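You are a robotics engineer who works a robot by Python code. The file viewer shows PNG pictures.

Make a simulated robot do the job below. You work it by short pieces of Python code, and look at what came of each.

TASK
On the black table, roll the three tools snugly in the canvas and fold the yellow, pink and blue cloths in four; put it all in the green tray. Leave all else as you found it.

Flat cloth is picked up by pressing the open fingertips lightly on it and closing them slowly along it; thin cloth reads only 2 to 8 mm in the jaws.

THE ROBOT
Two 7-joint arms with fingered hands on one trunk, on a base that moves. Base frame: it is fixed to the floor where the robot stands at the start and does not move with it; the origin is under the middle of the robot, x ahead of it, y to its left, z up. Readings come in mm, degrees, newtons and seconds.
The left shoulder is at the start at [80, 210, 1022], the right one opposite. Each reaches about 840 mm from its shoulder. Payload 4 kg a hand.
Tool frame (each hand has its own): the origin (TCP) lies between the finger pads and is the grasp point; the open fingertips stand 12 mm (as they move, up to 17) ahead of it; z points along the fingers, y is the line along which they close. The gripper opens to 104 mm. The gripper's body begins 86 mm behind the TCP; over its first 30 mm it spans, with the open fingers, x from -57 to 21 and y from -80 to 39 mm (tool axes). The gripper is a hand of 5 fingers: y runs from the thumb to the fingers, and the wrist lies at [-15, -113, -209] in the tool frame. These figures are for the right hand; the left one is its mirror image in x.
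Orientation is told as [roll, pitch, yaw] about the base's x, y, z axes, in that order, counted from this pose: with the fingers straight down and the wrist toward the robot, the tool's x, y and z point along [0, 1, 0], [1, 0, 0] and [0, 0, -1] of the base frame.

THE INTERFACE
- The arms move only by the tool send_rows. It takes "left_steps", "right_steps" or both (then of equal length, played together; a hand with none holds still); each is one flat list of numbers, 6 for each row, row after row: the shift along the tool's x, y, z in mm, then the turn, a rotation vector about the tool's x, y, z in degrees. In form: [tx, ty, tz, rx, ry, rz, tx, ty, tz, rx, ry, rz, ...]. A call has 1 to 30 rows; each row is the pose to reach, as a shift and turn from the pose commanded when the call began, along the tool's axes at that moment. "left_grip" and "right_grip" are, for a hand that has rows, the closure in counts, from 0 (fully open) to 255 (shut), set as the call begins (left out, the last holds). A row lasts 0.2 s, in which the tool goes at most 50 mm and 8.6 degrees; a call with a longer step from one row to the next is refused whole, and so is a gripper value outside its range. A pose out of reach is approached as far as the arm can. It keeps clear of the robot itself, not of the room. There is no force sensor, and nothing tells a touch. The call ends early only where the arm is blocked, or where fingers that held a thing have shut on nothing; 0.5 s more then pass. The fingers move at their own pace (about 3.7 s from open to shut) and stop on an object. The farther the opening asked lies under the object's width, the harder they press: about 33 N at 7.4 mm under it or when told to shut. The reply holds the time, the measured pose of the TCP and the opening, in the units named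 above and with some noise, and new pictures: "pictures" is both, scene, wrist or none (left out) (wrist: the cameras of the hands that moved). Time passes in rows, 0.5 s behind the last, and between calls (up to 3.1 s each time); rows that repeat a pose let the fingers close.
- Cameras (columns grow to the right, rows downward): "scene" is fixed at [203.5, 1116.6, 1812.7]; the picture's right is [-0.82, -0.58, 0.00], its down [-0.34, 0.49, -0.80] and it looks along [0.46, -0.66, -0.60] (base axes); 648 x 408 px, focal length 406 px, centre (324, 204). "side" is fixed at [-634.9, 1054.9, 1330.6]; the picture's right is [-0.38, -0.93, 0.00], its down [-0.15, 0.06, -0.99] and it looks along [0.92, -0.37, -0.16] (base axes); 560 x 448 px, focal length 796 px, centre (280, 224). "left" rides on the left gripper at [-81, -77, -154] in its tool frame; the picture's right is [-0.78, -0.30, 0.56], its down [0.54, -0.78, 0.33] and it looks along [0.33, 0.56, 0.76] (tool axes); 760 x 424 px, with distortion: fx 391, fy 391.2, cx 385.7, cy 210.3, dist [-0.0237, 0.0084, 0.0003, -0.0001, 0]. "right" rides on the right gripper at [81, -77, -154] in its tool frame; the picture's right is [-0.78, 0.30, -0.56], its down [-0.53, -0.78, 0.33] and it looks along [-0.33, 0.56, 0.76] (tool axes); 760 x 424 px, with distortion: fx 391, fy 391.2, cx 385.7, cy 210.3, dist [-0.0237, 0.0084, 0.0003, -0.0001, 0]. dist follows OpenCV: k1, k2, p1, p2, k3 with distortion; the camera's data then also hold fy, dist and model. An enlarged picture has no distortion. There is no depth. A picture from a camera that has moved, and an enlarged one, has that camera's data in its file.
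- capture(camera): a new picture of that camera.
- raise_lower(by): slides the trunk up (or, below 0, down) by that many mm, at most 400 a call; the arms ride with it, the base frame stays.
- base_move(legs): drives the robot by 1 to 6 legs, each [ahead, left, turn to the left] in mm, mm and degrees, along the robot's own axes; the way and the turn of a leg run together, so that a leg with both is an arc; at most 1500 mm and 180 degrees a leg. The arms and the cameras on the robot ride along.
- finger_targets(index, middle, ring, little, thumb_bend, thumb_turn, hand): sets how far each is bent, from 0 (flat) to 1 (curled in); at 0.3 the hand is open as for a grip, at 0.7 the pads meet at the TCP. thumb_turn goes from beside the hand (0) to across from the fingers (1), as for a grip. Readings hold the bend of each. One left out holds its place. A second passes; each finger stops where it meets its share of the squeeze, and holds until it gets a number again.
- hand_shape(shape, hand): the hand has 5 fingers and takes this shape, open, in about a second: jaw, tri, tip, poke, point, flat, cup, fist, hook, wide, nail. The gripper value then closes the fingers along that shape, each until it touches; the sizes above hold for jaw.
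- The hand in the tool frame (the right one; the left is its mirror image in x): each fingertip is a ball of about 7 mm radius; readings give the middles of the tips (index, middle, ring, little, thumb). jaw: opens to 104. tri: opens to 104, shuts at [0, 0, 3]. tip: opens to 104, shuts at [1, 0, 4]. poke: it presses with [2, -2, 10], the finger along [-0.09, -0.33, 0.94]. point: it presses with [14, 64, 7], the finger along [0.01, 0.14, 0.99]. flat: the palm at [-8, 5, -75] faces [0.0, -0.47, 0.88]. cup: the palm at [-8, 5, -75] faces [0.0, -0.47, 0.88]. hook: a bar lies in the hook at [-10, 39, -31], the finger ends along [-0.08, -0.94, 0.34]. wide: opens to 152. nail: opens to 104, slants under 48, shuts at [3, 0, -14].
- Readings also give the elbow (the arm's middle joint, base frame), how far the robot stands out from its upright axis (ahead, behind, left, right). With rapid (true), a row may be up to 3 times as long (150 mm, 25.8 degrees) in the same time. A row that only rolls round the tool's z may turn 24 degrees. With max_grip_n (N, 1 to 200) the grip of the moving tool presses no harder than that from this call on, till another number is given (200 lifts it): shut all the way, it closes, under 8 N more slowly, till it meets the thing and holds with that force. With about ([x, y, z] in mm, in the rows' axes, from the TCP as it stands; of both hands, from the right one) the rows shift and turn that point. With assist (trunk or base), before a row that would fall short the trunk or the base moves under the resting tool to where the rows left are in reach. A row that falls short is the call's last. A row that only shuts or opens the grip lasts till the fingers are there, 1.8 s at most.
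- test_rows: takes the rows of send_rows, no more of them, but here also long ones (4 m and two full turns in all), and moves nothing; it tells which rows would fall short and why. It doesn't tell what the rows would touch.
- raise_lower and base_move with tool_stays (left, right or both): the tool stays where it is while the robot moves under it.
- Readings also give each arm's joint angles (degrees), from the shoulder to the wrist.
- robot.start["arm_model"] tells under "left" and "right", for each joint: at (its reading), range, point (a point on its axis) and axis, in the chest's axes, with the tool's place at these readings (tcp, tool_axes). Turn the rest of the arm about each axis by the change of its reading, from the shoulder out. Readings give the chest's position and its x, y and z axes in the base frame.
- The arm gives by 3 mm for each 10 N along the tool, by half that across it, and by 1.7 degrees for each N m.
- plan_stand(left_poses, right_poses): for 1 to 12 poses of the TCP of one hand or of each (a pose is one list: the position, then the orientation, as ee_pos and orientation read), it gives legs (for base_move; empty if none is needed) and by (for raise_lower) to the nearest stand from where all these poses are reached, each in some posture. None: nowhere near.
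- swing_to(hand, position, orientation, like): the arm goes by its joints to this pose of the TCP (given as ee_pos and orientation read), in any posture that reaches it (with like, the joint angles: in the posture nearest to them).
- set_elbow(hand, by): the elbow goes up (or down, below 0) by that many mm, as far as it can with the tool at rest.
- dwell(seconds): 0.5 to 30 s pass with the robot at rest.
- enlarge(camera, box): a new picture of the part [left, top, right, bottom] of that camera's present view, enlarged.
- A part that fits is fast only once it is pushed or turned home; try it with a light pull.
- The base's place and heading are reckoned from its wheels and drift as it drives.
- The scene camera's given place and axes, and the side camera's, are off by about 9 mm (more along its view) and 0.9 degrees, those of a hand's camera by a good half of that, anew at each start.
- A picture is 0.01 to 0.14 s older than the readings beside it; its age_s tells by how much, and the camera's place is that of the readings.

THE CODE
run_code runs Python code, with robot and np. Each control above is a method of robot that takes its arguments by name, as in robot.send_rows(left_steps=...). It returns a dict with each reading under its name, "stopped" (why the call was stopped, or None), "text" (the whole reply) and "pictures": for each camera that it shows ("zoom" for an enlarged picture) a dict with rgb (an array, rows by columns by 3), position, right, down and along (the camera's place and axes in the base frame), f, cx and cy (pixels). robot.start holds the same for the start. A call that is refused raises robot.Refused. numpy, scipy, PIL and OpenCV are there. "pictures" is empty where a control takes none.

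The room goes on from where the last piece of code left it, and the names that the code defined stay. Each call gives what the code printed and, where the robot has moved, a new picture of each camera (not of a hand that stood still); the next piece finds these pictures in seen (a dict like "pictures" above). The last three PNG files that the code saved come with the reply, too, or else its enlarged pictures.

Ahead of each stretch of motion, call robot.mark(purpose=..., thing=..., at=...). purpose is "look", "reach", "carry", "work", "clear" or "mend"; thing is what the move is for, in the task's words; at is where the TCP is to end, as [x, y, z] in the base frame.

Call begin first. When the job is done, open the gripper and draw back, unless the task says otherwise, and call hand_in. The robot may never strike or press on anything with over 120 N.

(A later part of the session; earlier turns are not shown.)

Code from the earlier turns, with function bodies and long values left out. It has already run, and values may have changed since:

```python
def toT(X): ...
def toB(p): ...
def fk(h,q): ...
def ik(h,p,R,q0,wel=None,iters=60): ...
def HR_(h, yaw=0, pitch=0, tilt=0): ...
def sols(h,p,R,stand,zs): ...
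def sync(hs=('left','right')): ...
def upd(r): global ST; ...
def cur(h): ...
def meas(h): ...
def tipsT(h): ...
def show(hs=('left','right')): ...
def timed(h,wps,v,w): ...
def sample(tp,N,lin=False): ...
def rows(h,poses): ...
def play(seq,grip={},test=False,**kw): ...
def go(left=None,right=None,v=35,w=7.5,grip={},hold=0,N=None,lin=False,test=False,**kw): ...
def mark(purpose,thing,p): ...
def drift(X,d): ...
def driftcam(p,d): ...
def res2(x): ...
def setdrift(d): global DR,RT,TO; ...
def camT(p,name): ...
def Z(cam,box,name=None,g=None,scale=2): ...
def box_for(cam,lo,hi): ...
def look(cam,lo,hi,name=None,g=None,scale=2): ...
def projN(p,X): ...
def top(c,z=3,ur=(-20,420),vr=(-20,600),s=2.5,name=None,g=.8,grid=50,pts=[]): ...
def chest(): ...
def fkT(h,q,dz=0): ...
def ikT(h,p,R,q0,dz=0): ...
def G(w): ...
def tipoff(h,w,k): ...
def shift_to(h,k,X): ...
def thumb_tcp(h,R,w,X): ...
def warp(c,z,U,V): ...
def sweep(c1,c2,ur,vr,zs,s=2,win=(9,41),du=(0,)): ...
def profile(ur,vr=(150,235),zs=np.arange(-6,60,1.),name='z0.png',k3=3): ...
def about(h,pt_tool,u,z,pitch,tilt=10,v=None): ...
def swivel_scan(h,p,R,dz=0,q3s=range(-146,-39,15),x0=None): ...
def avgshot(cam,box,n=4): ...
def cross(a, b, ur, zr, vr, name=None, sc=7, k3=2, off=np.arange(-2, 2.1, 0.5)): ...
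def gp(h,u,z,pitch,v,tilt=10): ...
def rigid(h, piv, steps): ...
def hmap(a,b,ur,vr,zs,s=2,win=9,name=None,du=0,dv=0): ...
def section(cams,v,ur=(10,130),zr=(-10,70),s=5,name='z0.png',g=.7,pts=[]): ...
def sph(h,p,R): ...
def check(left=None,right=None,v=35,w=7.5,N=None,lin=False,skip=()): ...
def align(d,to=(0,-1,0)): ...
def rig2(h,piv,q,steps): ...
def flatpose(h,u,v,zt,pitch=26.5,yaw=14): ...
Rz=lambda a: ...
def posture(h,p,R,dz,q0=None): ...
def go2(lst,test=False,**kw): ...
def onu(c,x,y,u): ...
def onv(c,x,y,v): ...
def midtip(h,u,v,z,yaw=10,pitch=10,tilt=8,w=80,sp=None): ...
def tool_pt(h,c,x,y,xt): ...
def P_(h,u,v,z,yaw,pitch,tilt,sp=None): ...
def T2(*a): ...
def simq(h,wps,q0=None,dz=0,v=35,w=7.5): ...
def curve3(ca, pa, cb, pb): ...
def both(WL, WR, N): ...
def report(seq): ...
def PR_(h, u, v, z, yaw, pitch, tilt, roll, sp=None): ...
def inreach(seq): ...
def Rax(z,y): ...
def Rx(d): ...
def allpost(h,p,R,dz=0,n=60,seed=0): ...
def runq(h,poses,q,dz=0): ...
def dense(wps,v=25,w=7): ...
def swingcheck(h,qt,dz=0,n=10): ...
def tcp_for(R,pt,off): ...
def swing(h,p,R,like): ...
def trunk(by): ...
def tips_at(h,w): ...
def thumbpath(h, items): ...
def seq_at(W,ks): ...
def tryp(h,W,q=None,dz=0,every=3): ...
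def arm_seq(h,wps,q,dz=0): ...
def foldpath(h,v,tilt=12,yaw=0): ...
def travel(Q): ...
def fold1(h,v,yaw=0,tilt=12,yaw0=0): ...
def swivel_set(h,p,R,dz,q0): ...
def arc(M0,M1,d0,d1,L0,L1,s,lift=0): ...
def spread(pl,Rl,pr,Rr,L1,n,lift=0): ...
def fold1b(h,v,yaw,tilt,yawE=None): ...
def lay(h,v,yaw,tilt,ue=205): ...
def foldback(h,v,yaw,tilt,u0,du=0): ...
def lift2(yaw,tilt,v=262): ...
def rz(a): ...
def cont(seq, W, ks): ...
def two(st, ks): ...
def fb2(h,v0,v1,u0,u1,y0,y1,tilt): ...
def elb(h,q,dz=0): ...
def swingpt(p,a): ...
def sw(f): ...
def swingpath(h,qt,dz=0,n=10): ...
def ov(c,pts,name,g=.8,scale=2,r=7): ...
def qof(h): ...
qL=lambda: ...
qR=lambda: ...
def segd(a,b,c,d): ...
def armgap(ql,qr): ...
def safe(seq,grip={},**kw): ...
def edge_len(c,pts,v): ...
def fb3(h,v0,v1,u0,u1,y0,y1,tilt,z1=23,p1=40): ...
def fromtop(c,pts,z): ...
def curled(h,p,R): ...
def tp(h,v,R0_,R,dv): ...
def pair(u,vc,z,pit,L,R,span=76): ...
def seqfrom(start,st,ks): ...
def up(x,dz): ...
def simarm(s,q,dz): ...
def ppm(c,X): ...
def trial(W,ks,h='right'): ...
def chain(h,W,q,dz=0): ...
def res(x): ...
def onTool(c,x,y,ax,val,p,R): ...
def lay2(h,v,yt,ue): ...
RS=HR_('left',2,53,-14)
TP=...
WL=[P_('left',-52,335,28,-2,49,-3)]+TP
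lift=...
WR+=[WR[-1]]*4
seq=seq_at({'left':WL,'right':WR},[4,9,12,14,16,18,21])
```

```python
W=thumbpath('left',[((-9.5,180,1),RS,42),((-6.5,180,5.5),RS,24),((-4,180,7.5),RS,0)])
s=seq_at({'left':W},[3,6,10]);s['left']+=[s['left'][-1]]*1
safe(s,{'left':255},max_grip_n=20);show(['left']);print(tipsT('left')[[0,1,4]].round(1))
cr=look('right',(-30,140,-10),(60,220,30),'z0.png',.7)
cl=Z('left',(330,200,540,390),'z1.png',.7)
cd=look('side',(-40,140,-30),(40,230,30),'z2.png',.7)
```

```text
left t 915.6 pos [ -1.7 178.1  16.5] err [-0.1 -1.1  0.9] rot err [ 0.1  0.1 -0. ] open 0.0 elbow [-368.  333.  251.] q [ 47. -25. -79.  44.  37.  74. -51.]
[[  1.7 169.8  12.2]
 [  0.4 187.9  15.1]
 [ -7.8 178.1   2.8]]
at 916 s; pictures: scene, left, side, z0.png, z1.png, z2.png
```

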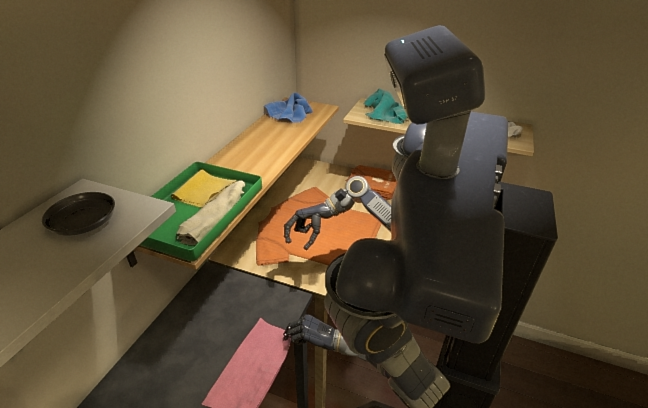

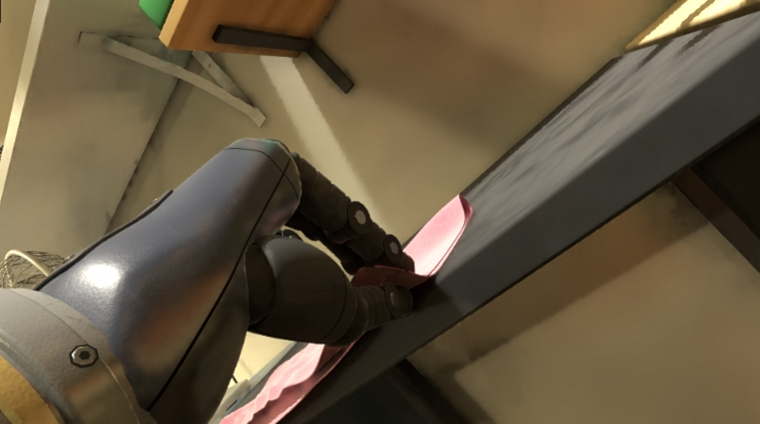

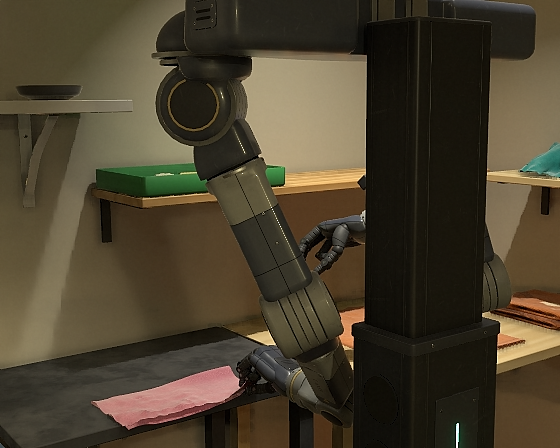

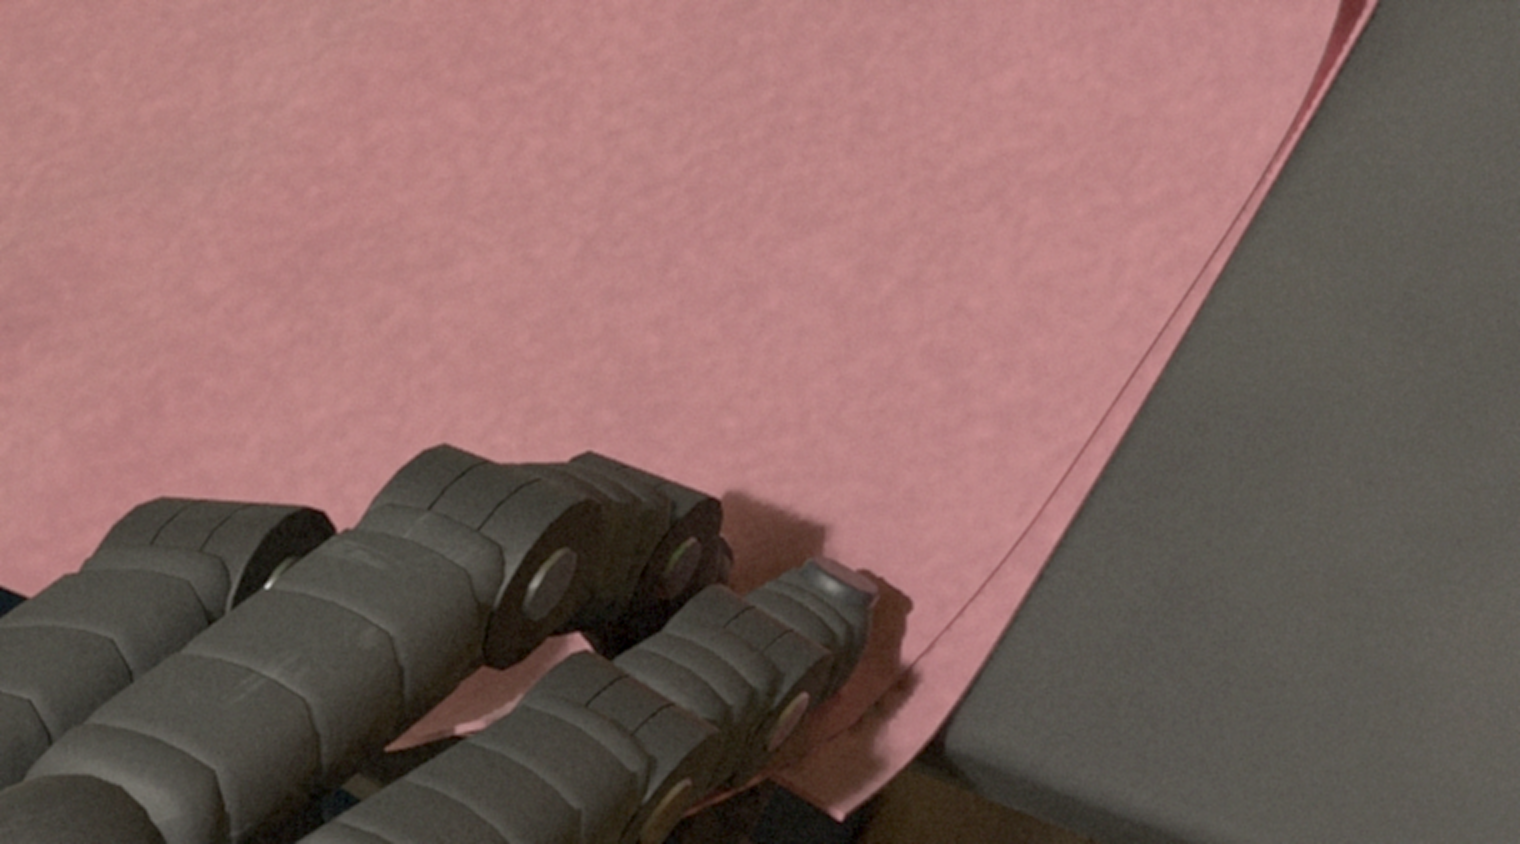

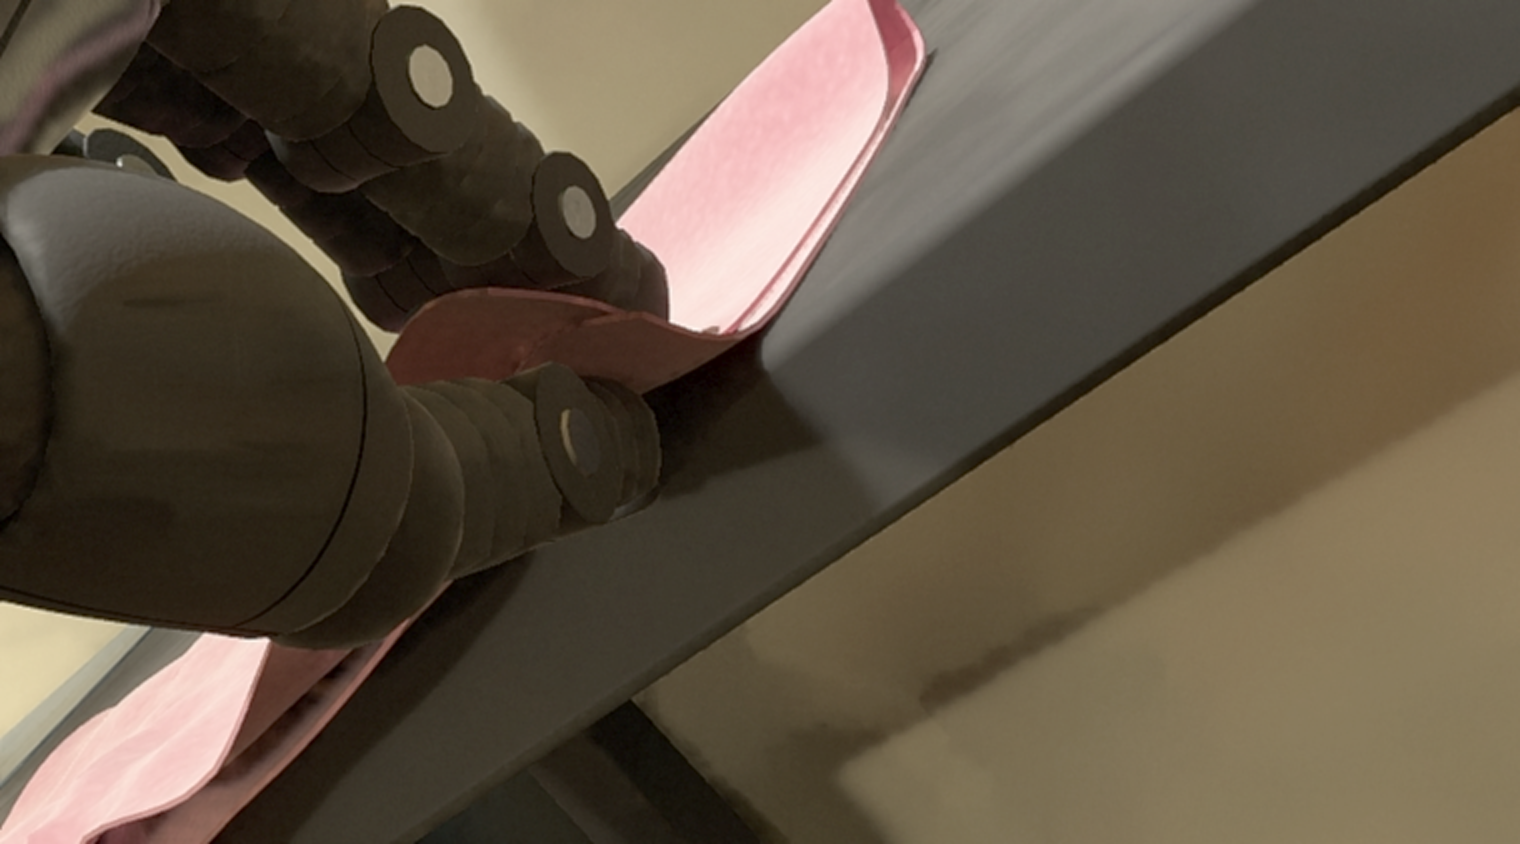

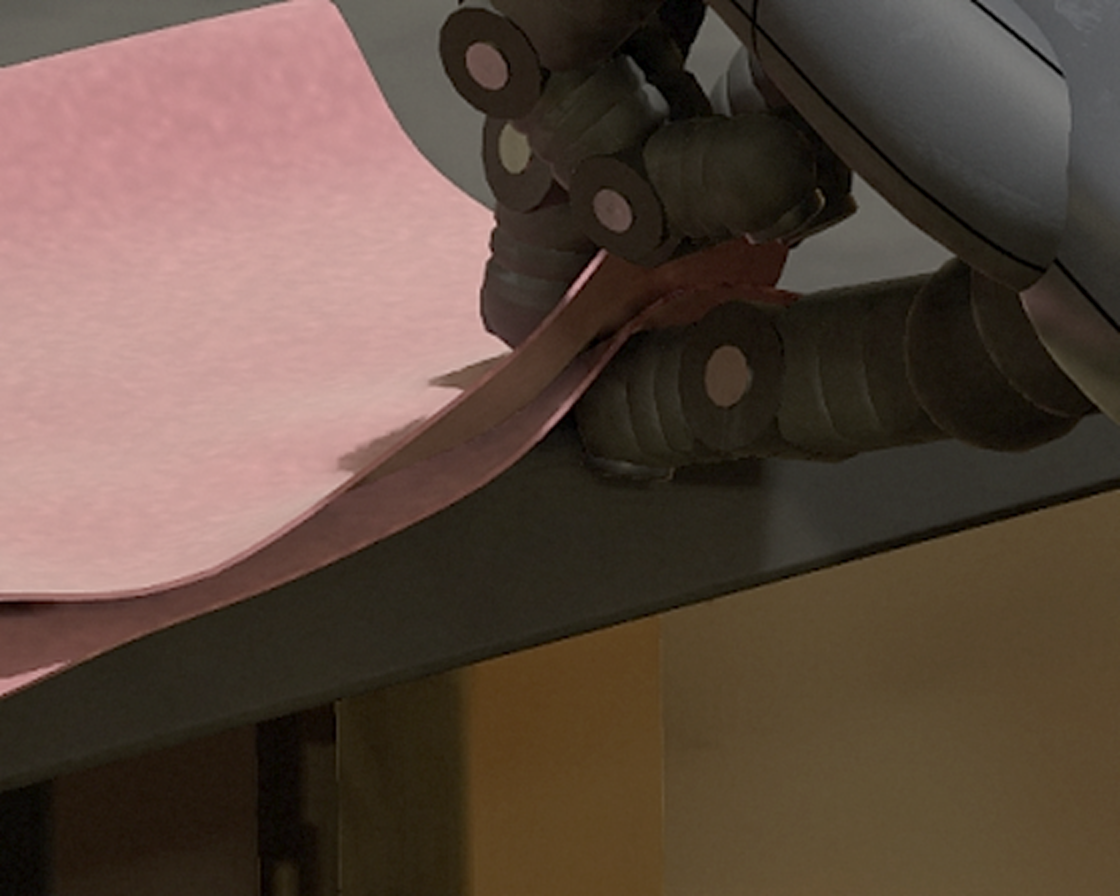

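```python
WL=[P_('left',-4,203,62,8,46,0),P_('left',-4,240,135,14,32,22),P_('left',5,265,215,12,18,36),P_('left',52,262,275,-6,14,26),P_('left',76,256,288,-26,12,12)]
for opt in[[(35,20,206,-4,8,46),(25,50,210,-10,10,52),(18,85,218,-19,13,58),(20,110,234,-25,9,68),(22,132,241,-32,5,80)],
           [(35,20,206,-8,6,46),(25,50,210,-16,4,52),(18,85,218,-24,4,60),(20,110,234,-28,4,70),(22,132,241,-32,5,80)],
           [(40,15,206,0,6,54),(32,45,210,-4,4,66),(24,80,220,-14,4,76),(22,110,234,-24,4,80),(22,132,241,-32,5,82)]]:
    WR=[P_('right',*x) for x in opt]
    s=seq_at({'left':WL,'right':WR},[4,8,13,17,22]);report(s)
    o=simarm(s,{'left':qL(),'right':qR()},0);chain('right',[WR[-1],P_('right',77,220,204,-34,4,90)],o['right'])
```

```text
rows 22 span 143 259 {}
   left (12, np.float64(0.0), 115, 15) [ -46.   15.    2.  122.  -41. -100.   50.] [-227.  370.  228.]
   right (23, np.float64(0.0), 107, 5) [  9. -43.  -9. 117. 110. -23. -40.] [-480.   22.  316.]
   (25, np.float64(0.0), 62, 6) [ 39. -35. -39.  93. 126. -30. -65.] [-415.   97.  285.]
rows 22 span 143 259 {}
   left (12, np.float64(0.0), 115, 15) [ -46.   15.    2.  122.  -41. -100.   50.] [-227.  370.  228.]
   right (22, np.float64(0.0), 112, 10) [  8. -43.  -8. 117. 111. -22. -41.] [-480.   17.  315.]
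   (25, np.float64(0.0), 64, 6) [ 39. -35. -38.  93. 127. -29. -66.] [-415.   94.  284.]
rows 22 span 143 260 {}
   left (12, np.float64(0.0), 115, 15) [ -46.   15.    2.  122.  -41. -100.   50.] [-227.  370.  228.]
   right (23, np.float64(0.0), 102, 4) [ 11. -43.  -9. 115. 113. -26. -42.] [-478.   28.  315.]
   (25, np.float64(0.0), 64, 6) [ 39. -35. -38.  93. 127. -30. -65.] [-415.   94.  284.]
at 916 s; pictures: none, as the robot has not moved
```

```python
WR=[P_('right',*x) for x in[(40,15,206,-2,6,50),(30,48,210,-7,6,60),(22,82,220,-16,6,70),(21,110,234,-25,5,77),(22,132,241,-32,5,81)]]
s=seq_at({'left':WL,'right':WR},[4,8,13,17,22])
mark('work','pink cloth: lift the strip for the second fold',WL[-1][0])
safe(s);show()
cs=look('scene',(10,170,170),(110,280,300),'z0.png',.6)
cl=look('left',(10,170,190),(100,270,295),'z1.png',.8)
cr=look('right',(20,180,185),(100,270,295),'z2.png',.8)
```

```text
left t 921.0 pos [ 77.4 256.3 288.1] err [1.4 0.3 0.1] rot err [-0.3  0.1  0.3] open 0.0 elbow [-219.  377.  228.] q [ -39.   16.   -5.  122.  -40. -102.   52.]
right t 921.0 pos [ 22.4 131.2 241.3] err [ 0.4 -0.8  0.3] rot err [0.1 0.2 0.1] open 42.0 elbow [-480.   25.  316.] q [ 10. -43.  -8. 116. 112. -25. -41.]
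at 922 s; pictures: scene, right, left, side, z0.png, z1.png, z2.png
```

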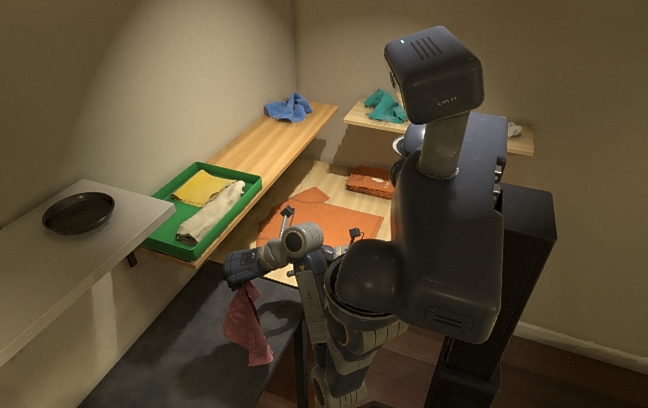

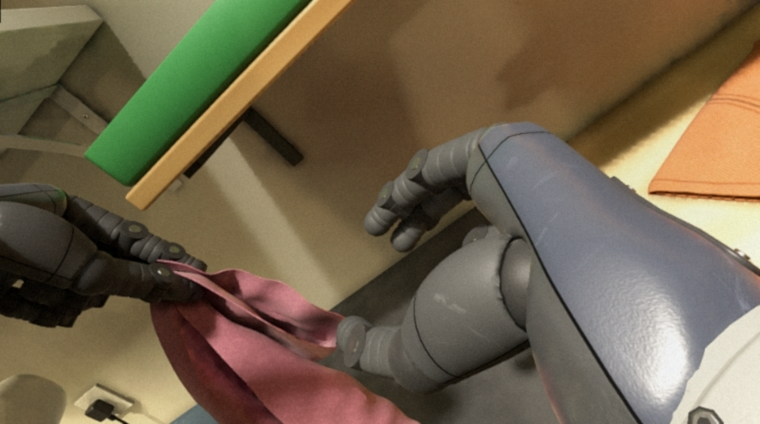

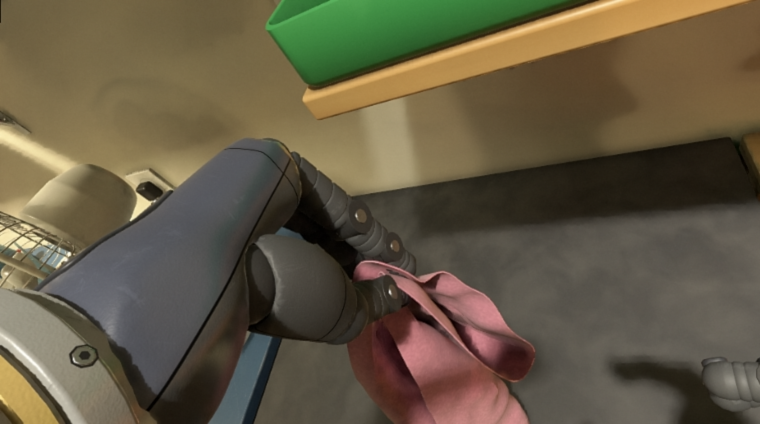

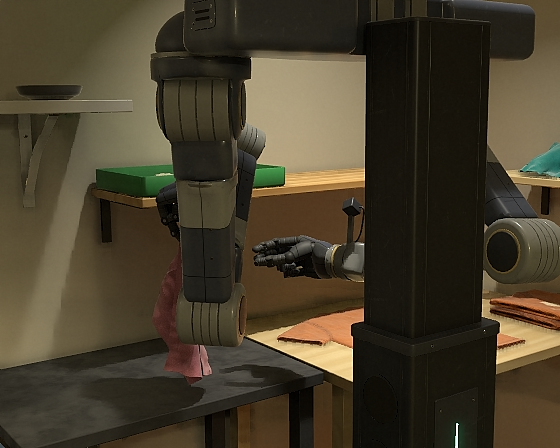

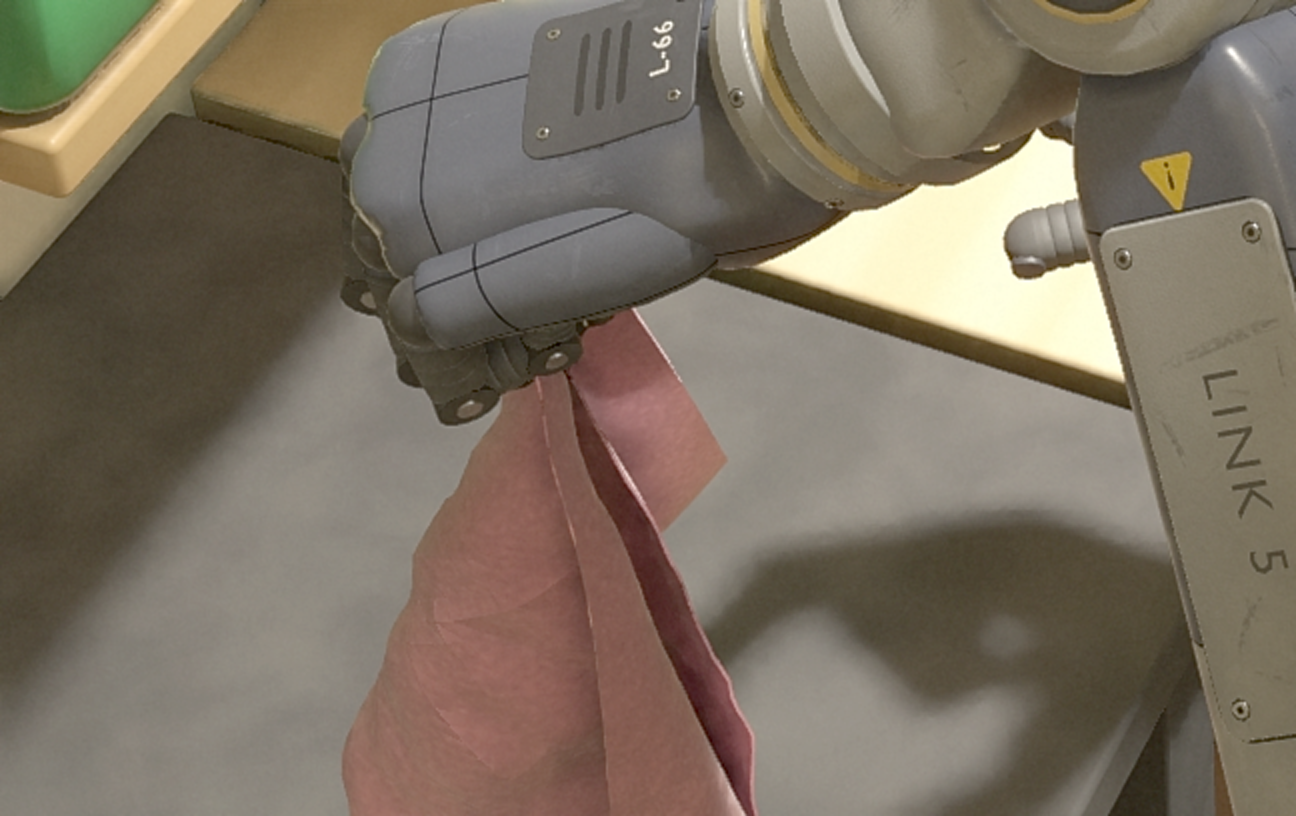

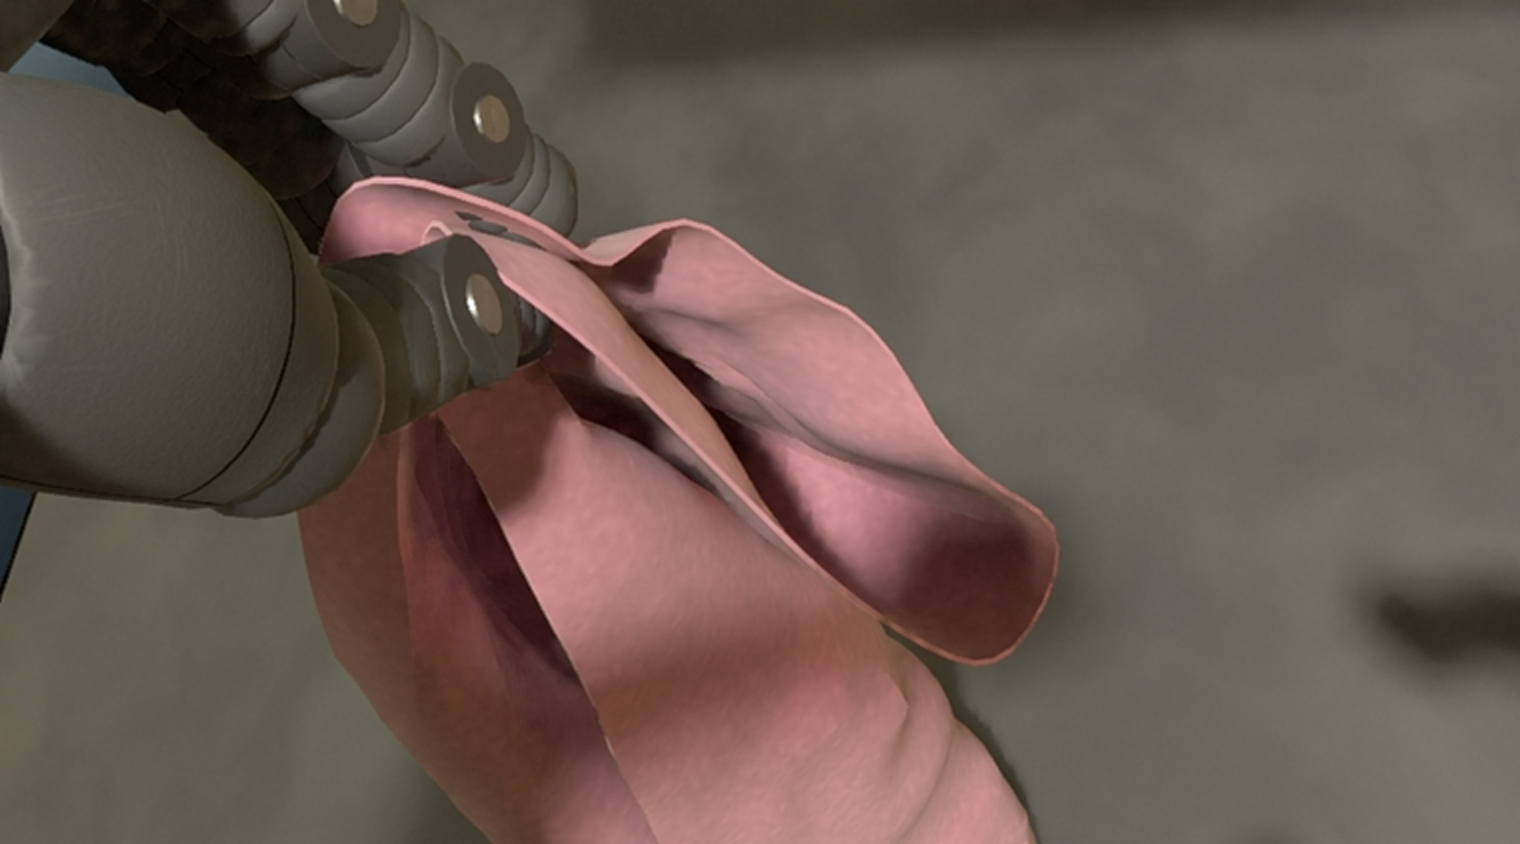

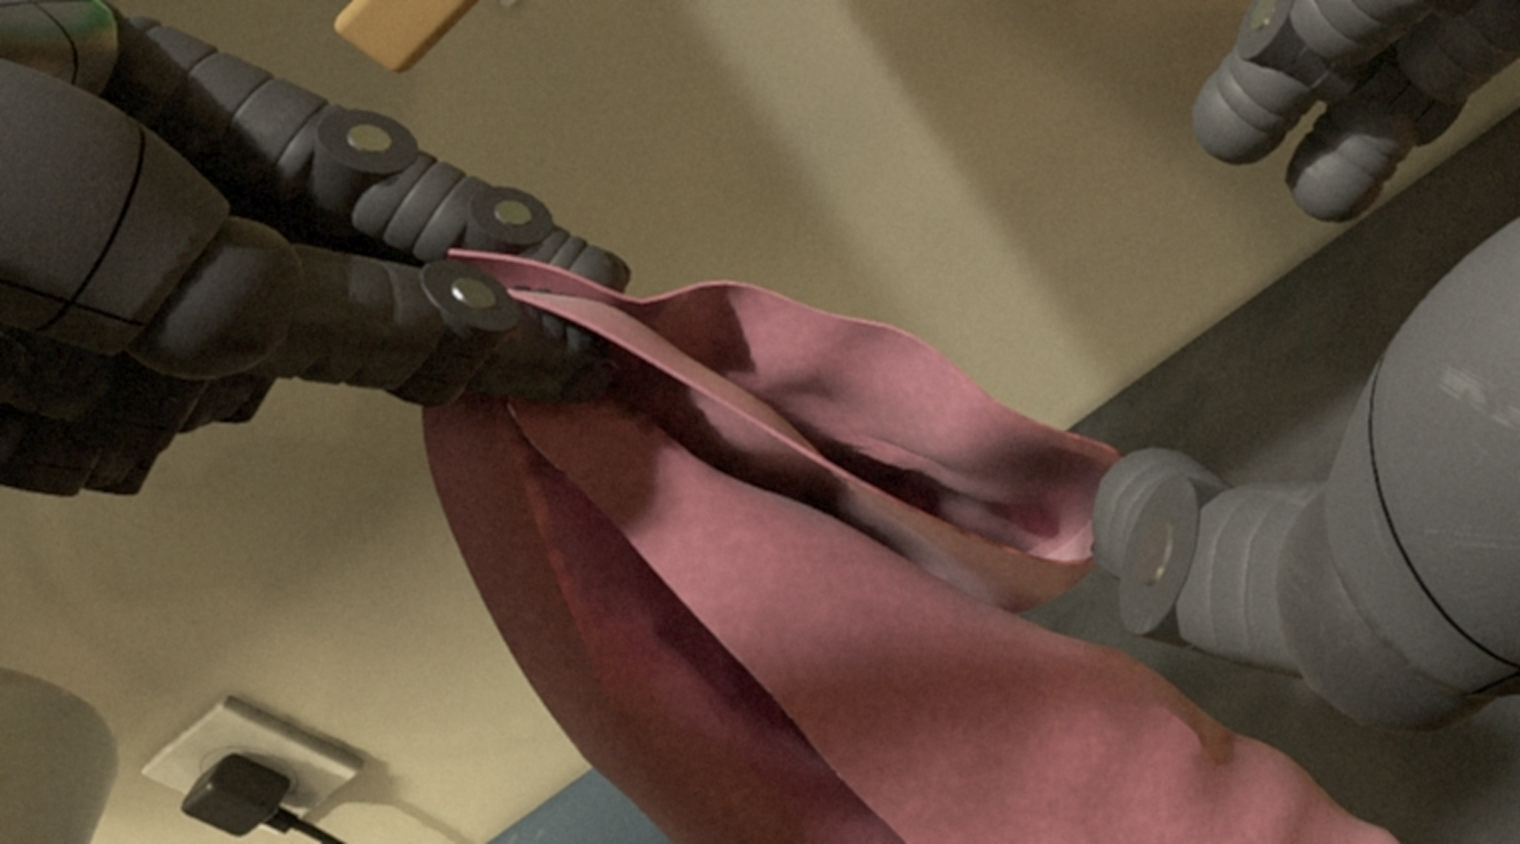

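```python
import linecache
show()
cs=look('scene',(10,120,60),(130,300,300),'z0.png',.6)
cl=robot.capture(camera='left')['pictures']['left'] if False else Z('left',(0,0,760,424),'z1.png',.8)
cr=Z('right',(0,0,760,424),'z2.png',.8)
```

```text
left t 921.0 pos [ 77.4 256.3 288.1] err [1.4 0.3 0.1] rot err [-0.3  0.1  0.3] open 0.0 elbow [-219.  377.  228.] q [ -39.   16.   -5.  122.  -40. -102.   52.]
right t 921.0 pos [ 22.4 131.2 241.3] err [ 0.4 -0.8  0.3] rot err [0.1 0.2 0.1] open 42.0 elbow [-480.   25.  316.] q [ 10. -43.  -8. 116. 112. -25. -41.]
at 922 s; pictures: z0.png, z1.png, z2.png
```

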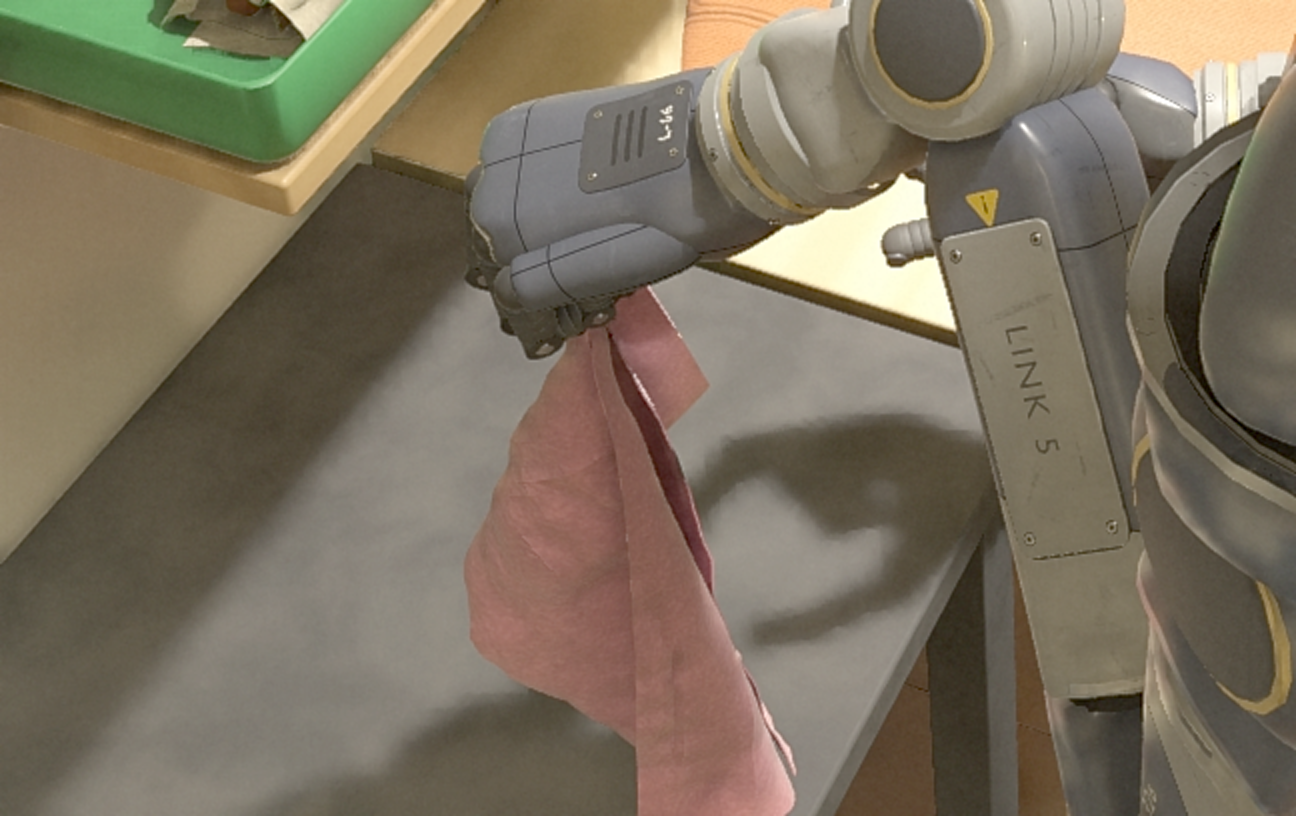

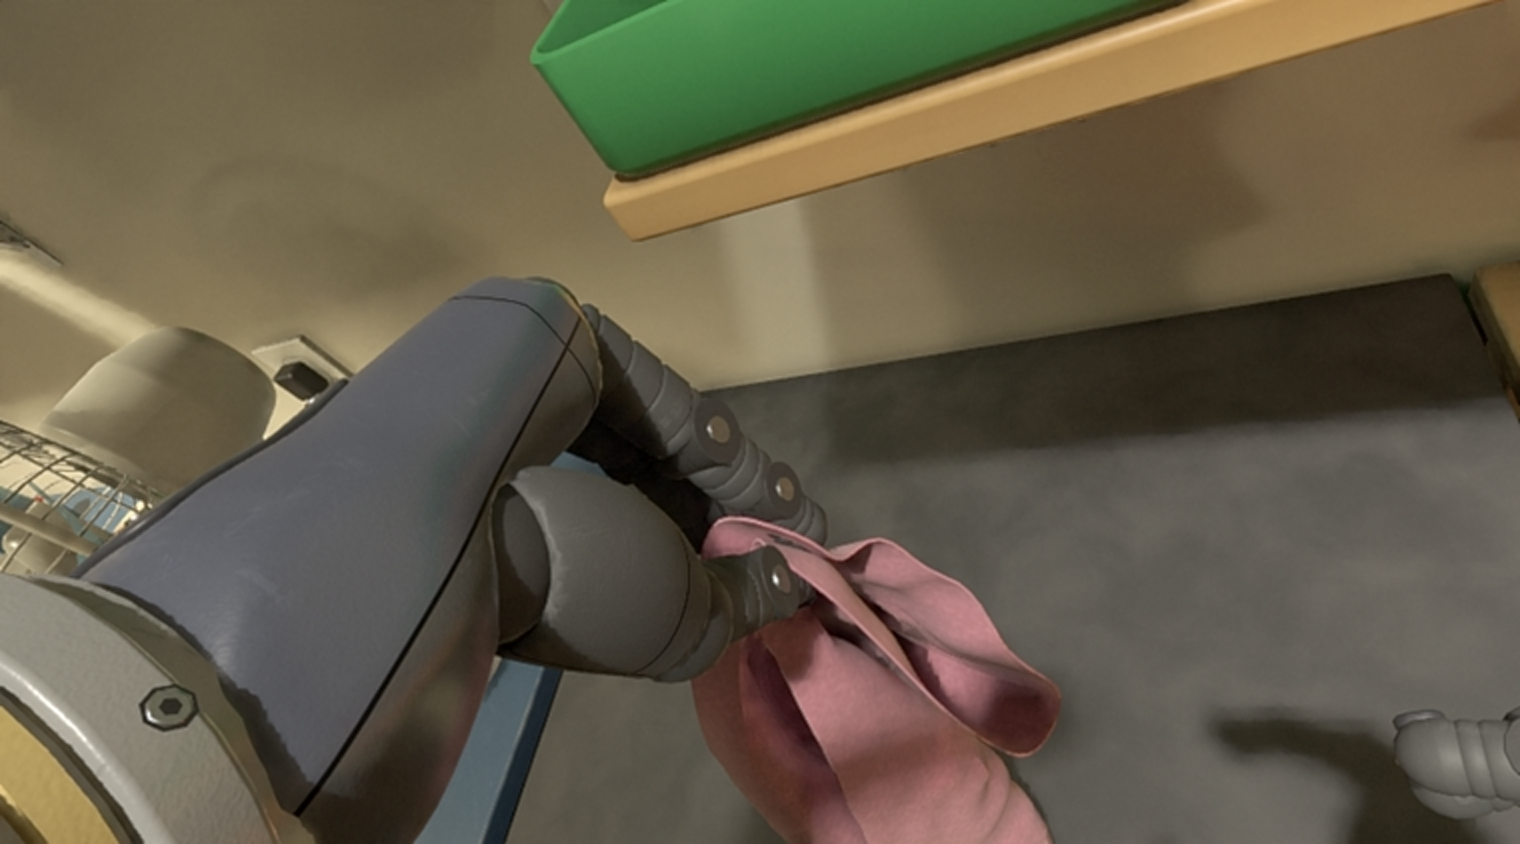

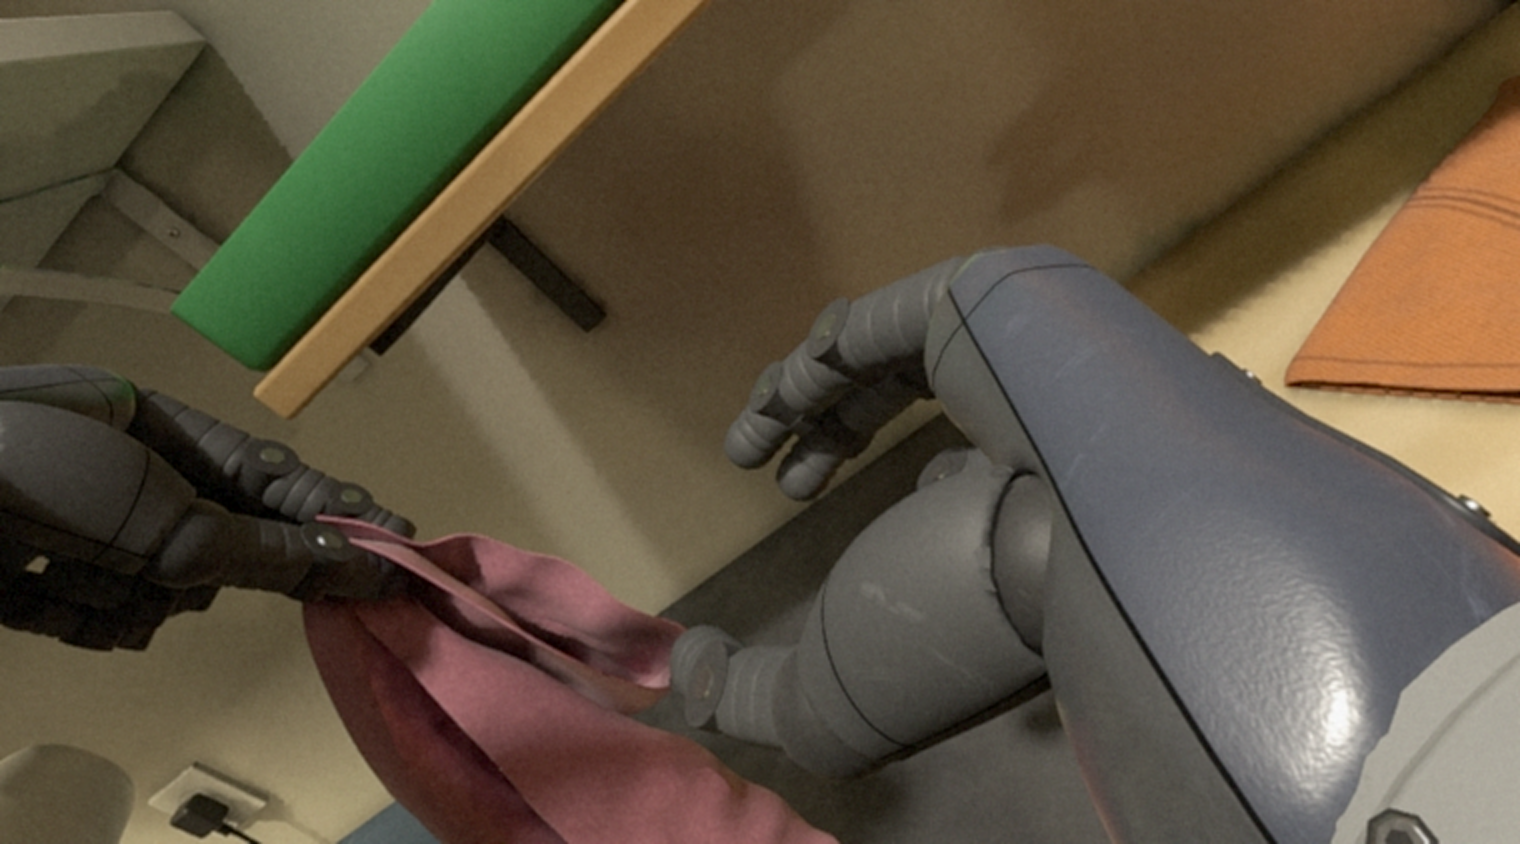

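```python
cs=look('scene',(10,170,170),(110,280,300),'z0.png',.6)
cl=look('left',(10,170,190),(100,270,295),'z1.png',.8)
cr=look('right',(20,180,185),(100,270,295),'z2.png',.8)
near_l=[(500,275),(640,395),(790,545),(880,617),(975,663),(1040,610)]
near_r=[(510,292),(700,385),(870,490),(1040,560),(1090,558)]
far_l=[(690,222),(860,315),(950,445),(1055,530),(1040,610)]
far_r=[(730,283),(900,328),(1000,405),(1118,455)]
print(np.array(curve3(cr,near_r,cl,near_l)));print(np.array(curve3(cr,far_r,cl,far_l)))
print('apex',T2((cl,1040,610),(cs,726,461)),T2((cl,975,663),(cs,726,461)))
```

```text
[[ 67.6 241.1 299.    0. ]
 [ 57.4 225.3 268.8   0. ]
 [ 59.8 225.7 232.2   0. ]
 [ 59.1 216.3 199.3   0. ]
 [ 60.3 210.5 192.3   0.1]]
[[ 90.1 231.7 268.9   0. ]
 [ 63.2 197.  251.9   0. ]
 [113.2 234.6 200.2   0. ]
 [ 79.1 201.9 194.6   0. ]]
apex (array([ 64.4, 202.8, 189.2]), [3.3, 3.3]) (array([ 56.2, 210.7, 199.9]), [0.5, 0.5])
at 922 s; pictures: z0.png, z1.png, z2.png
```

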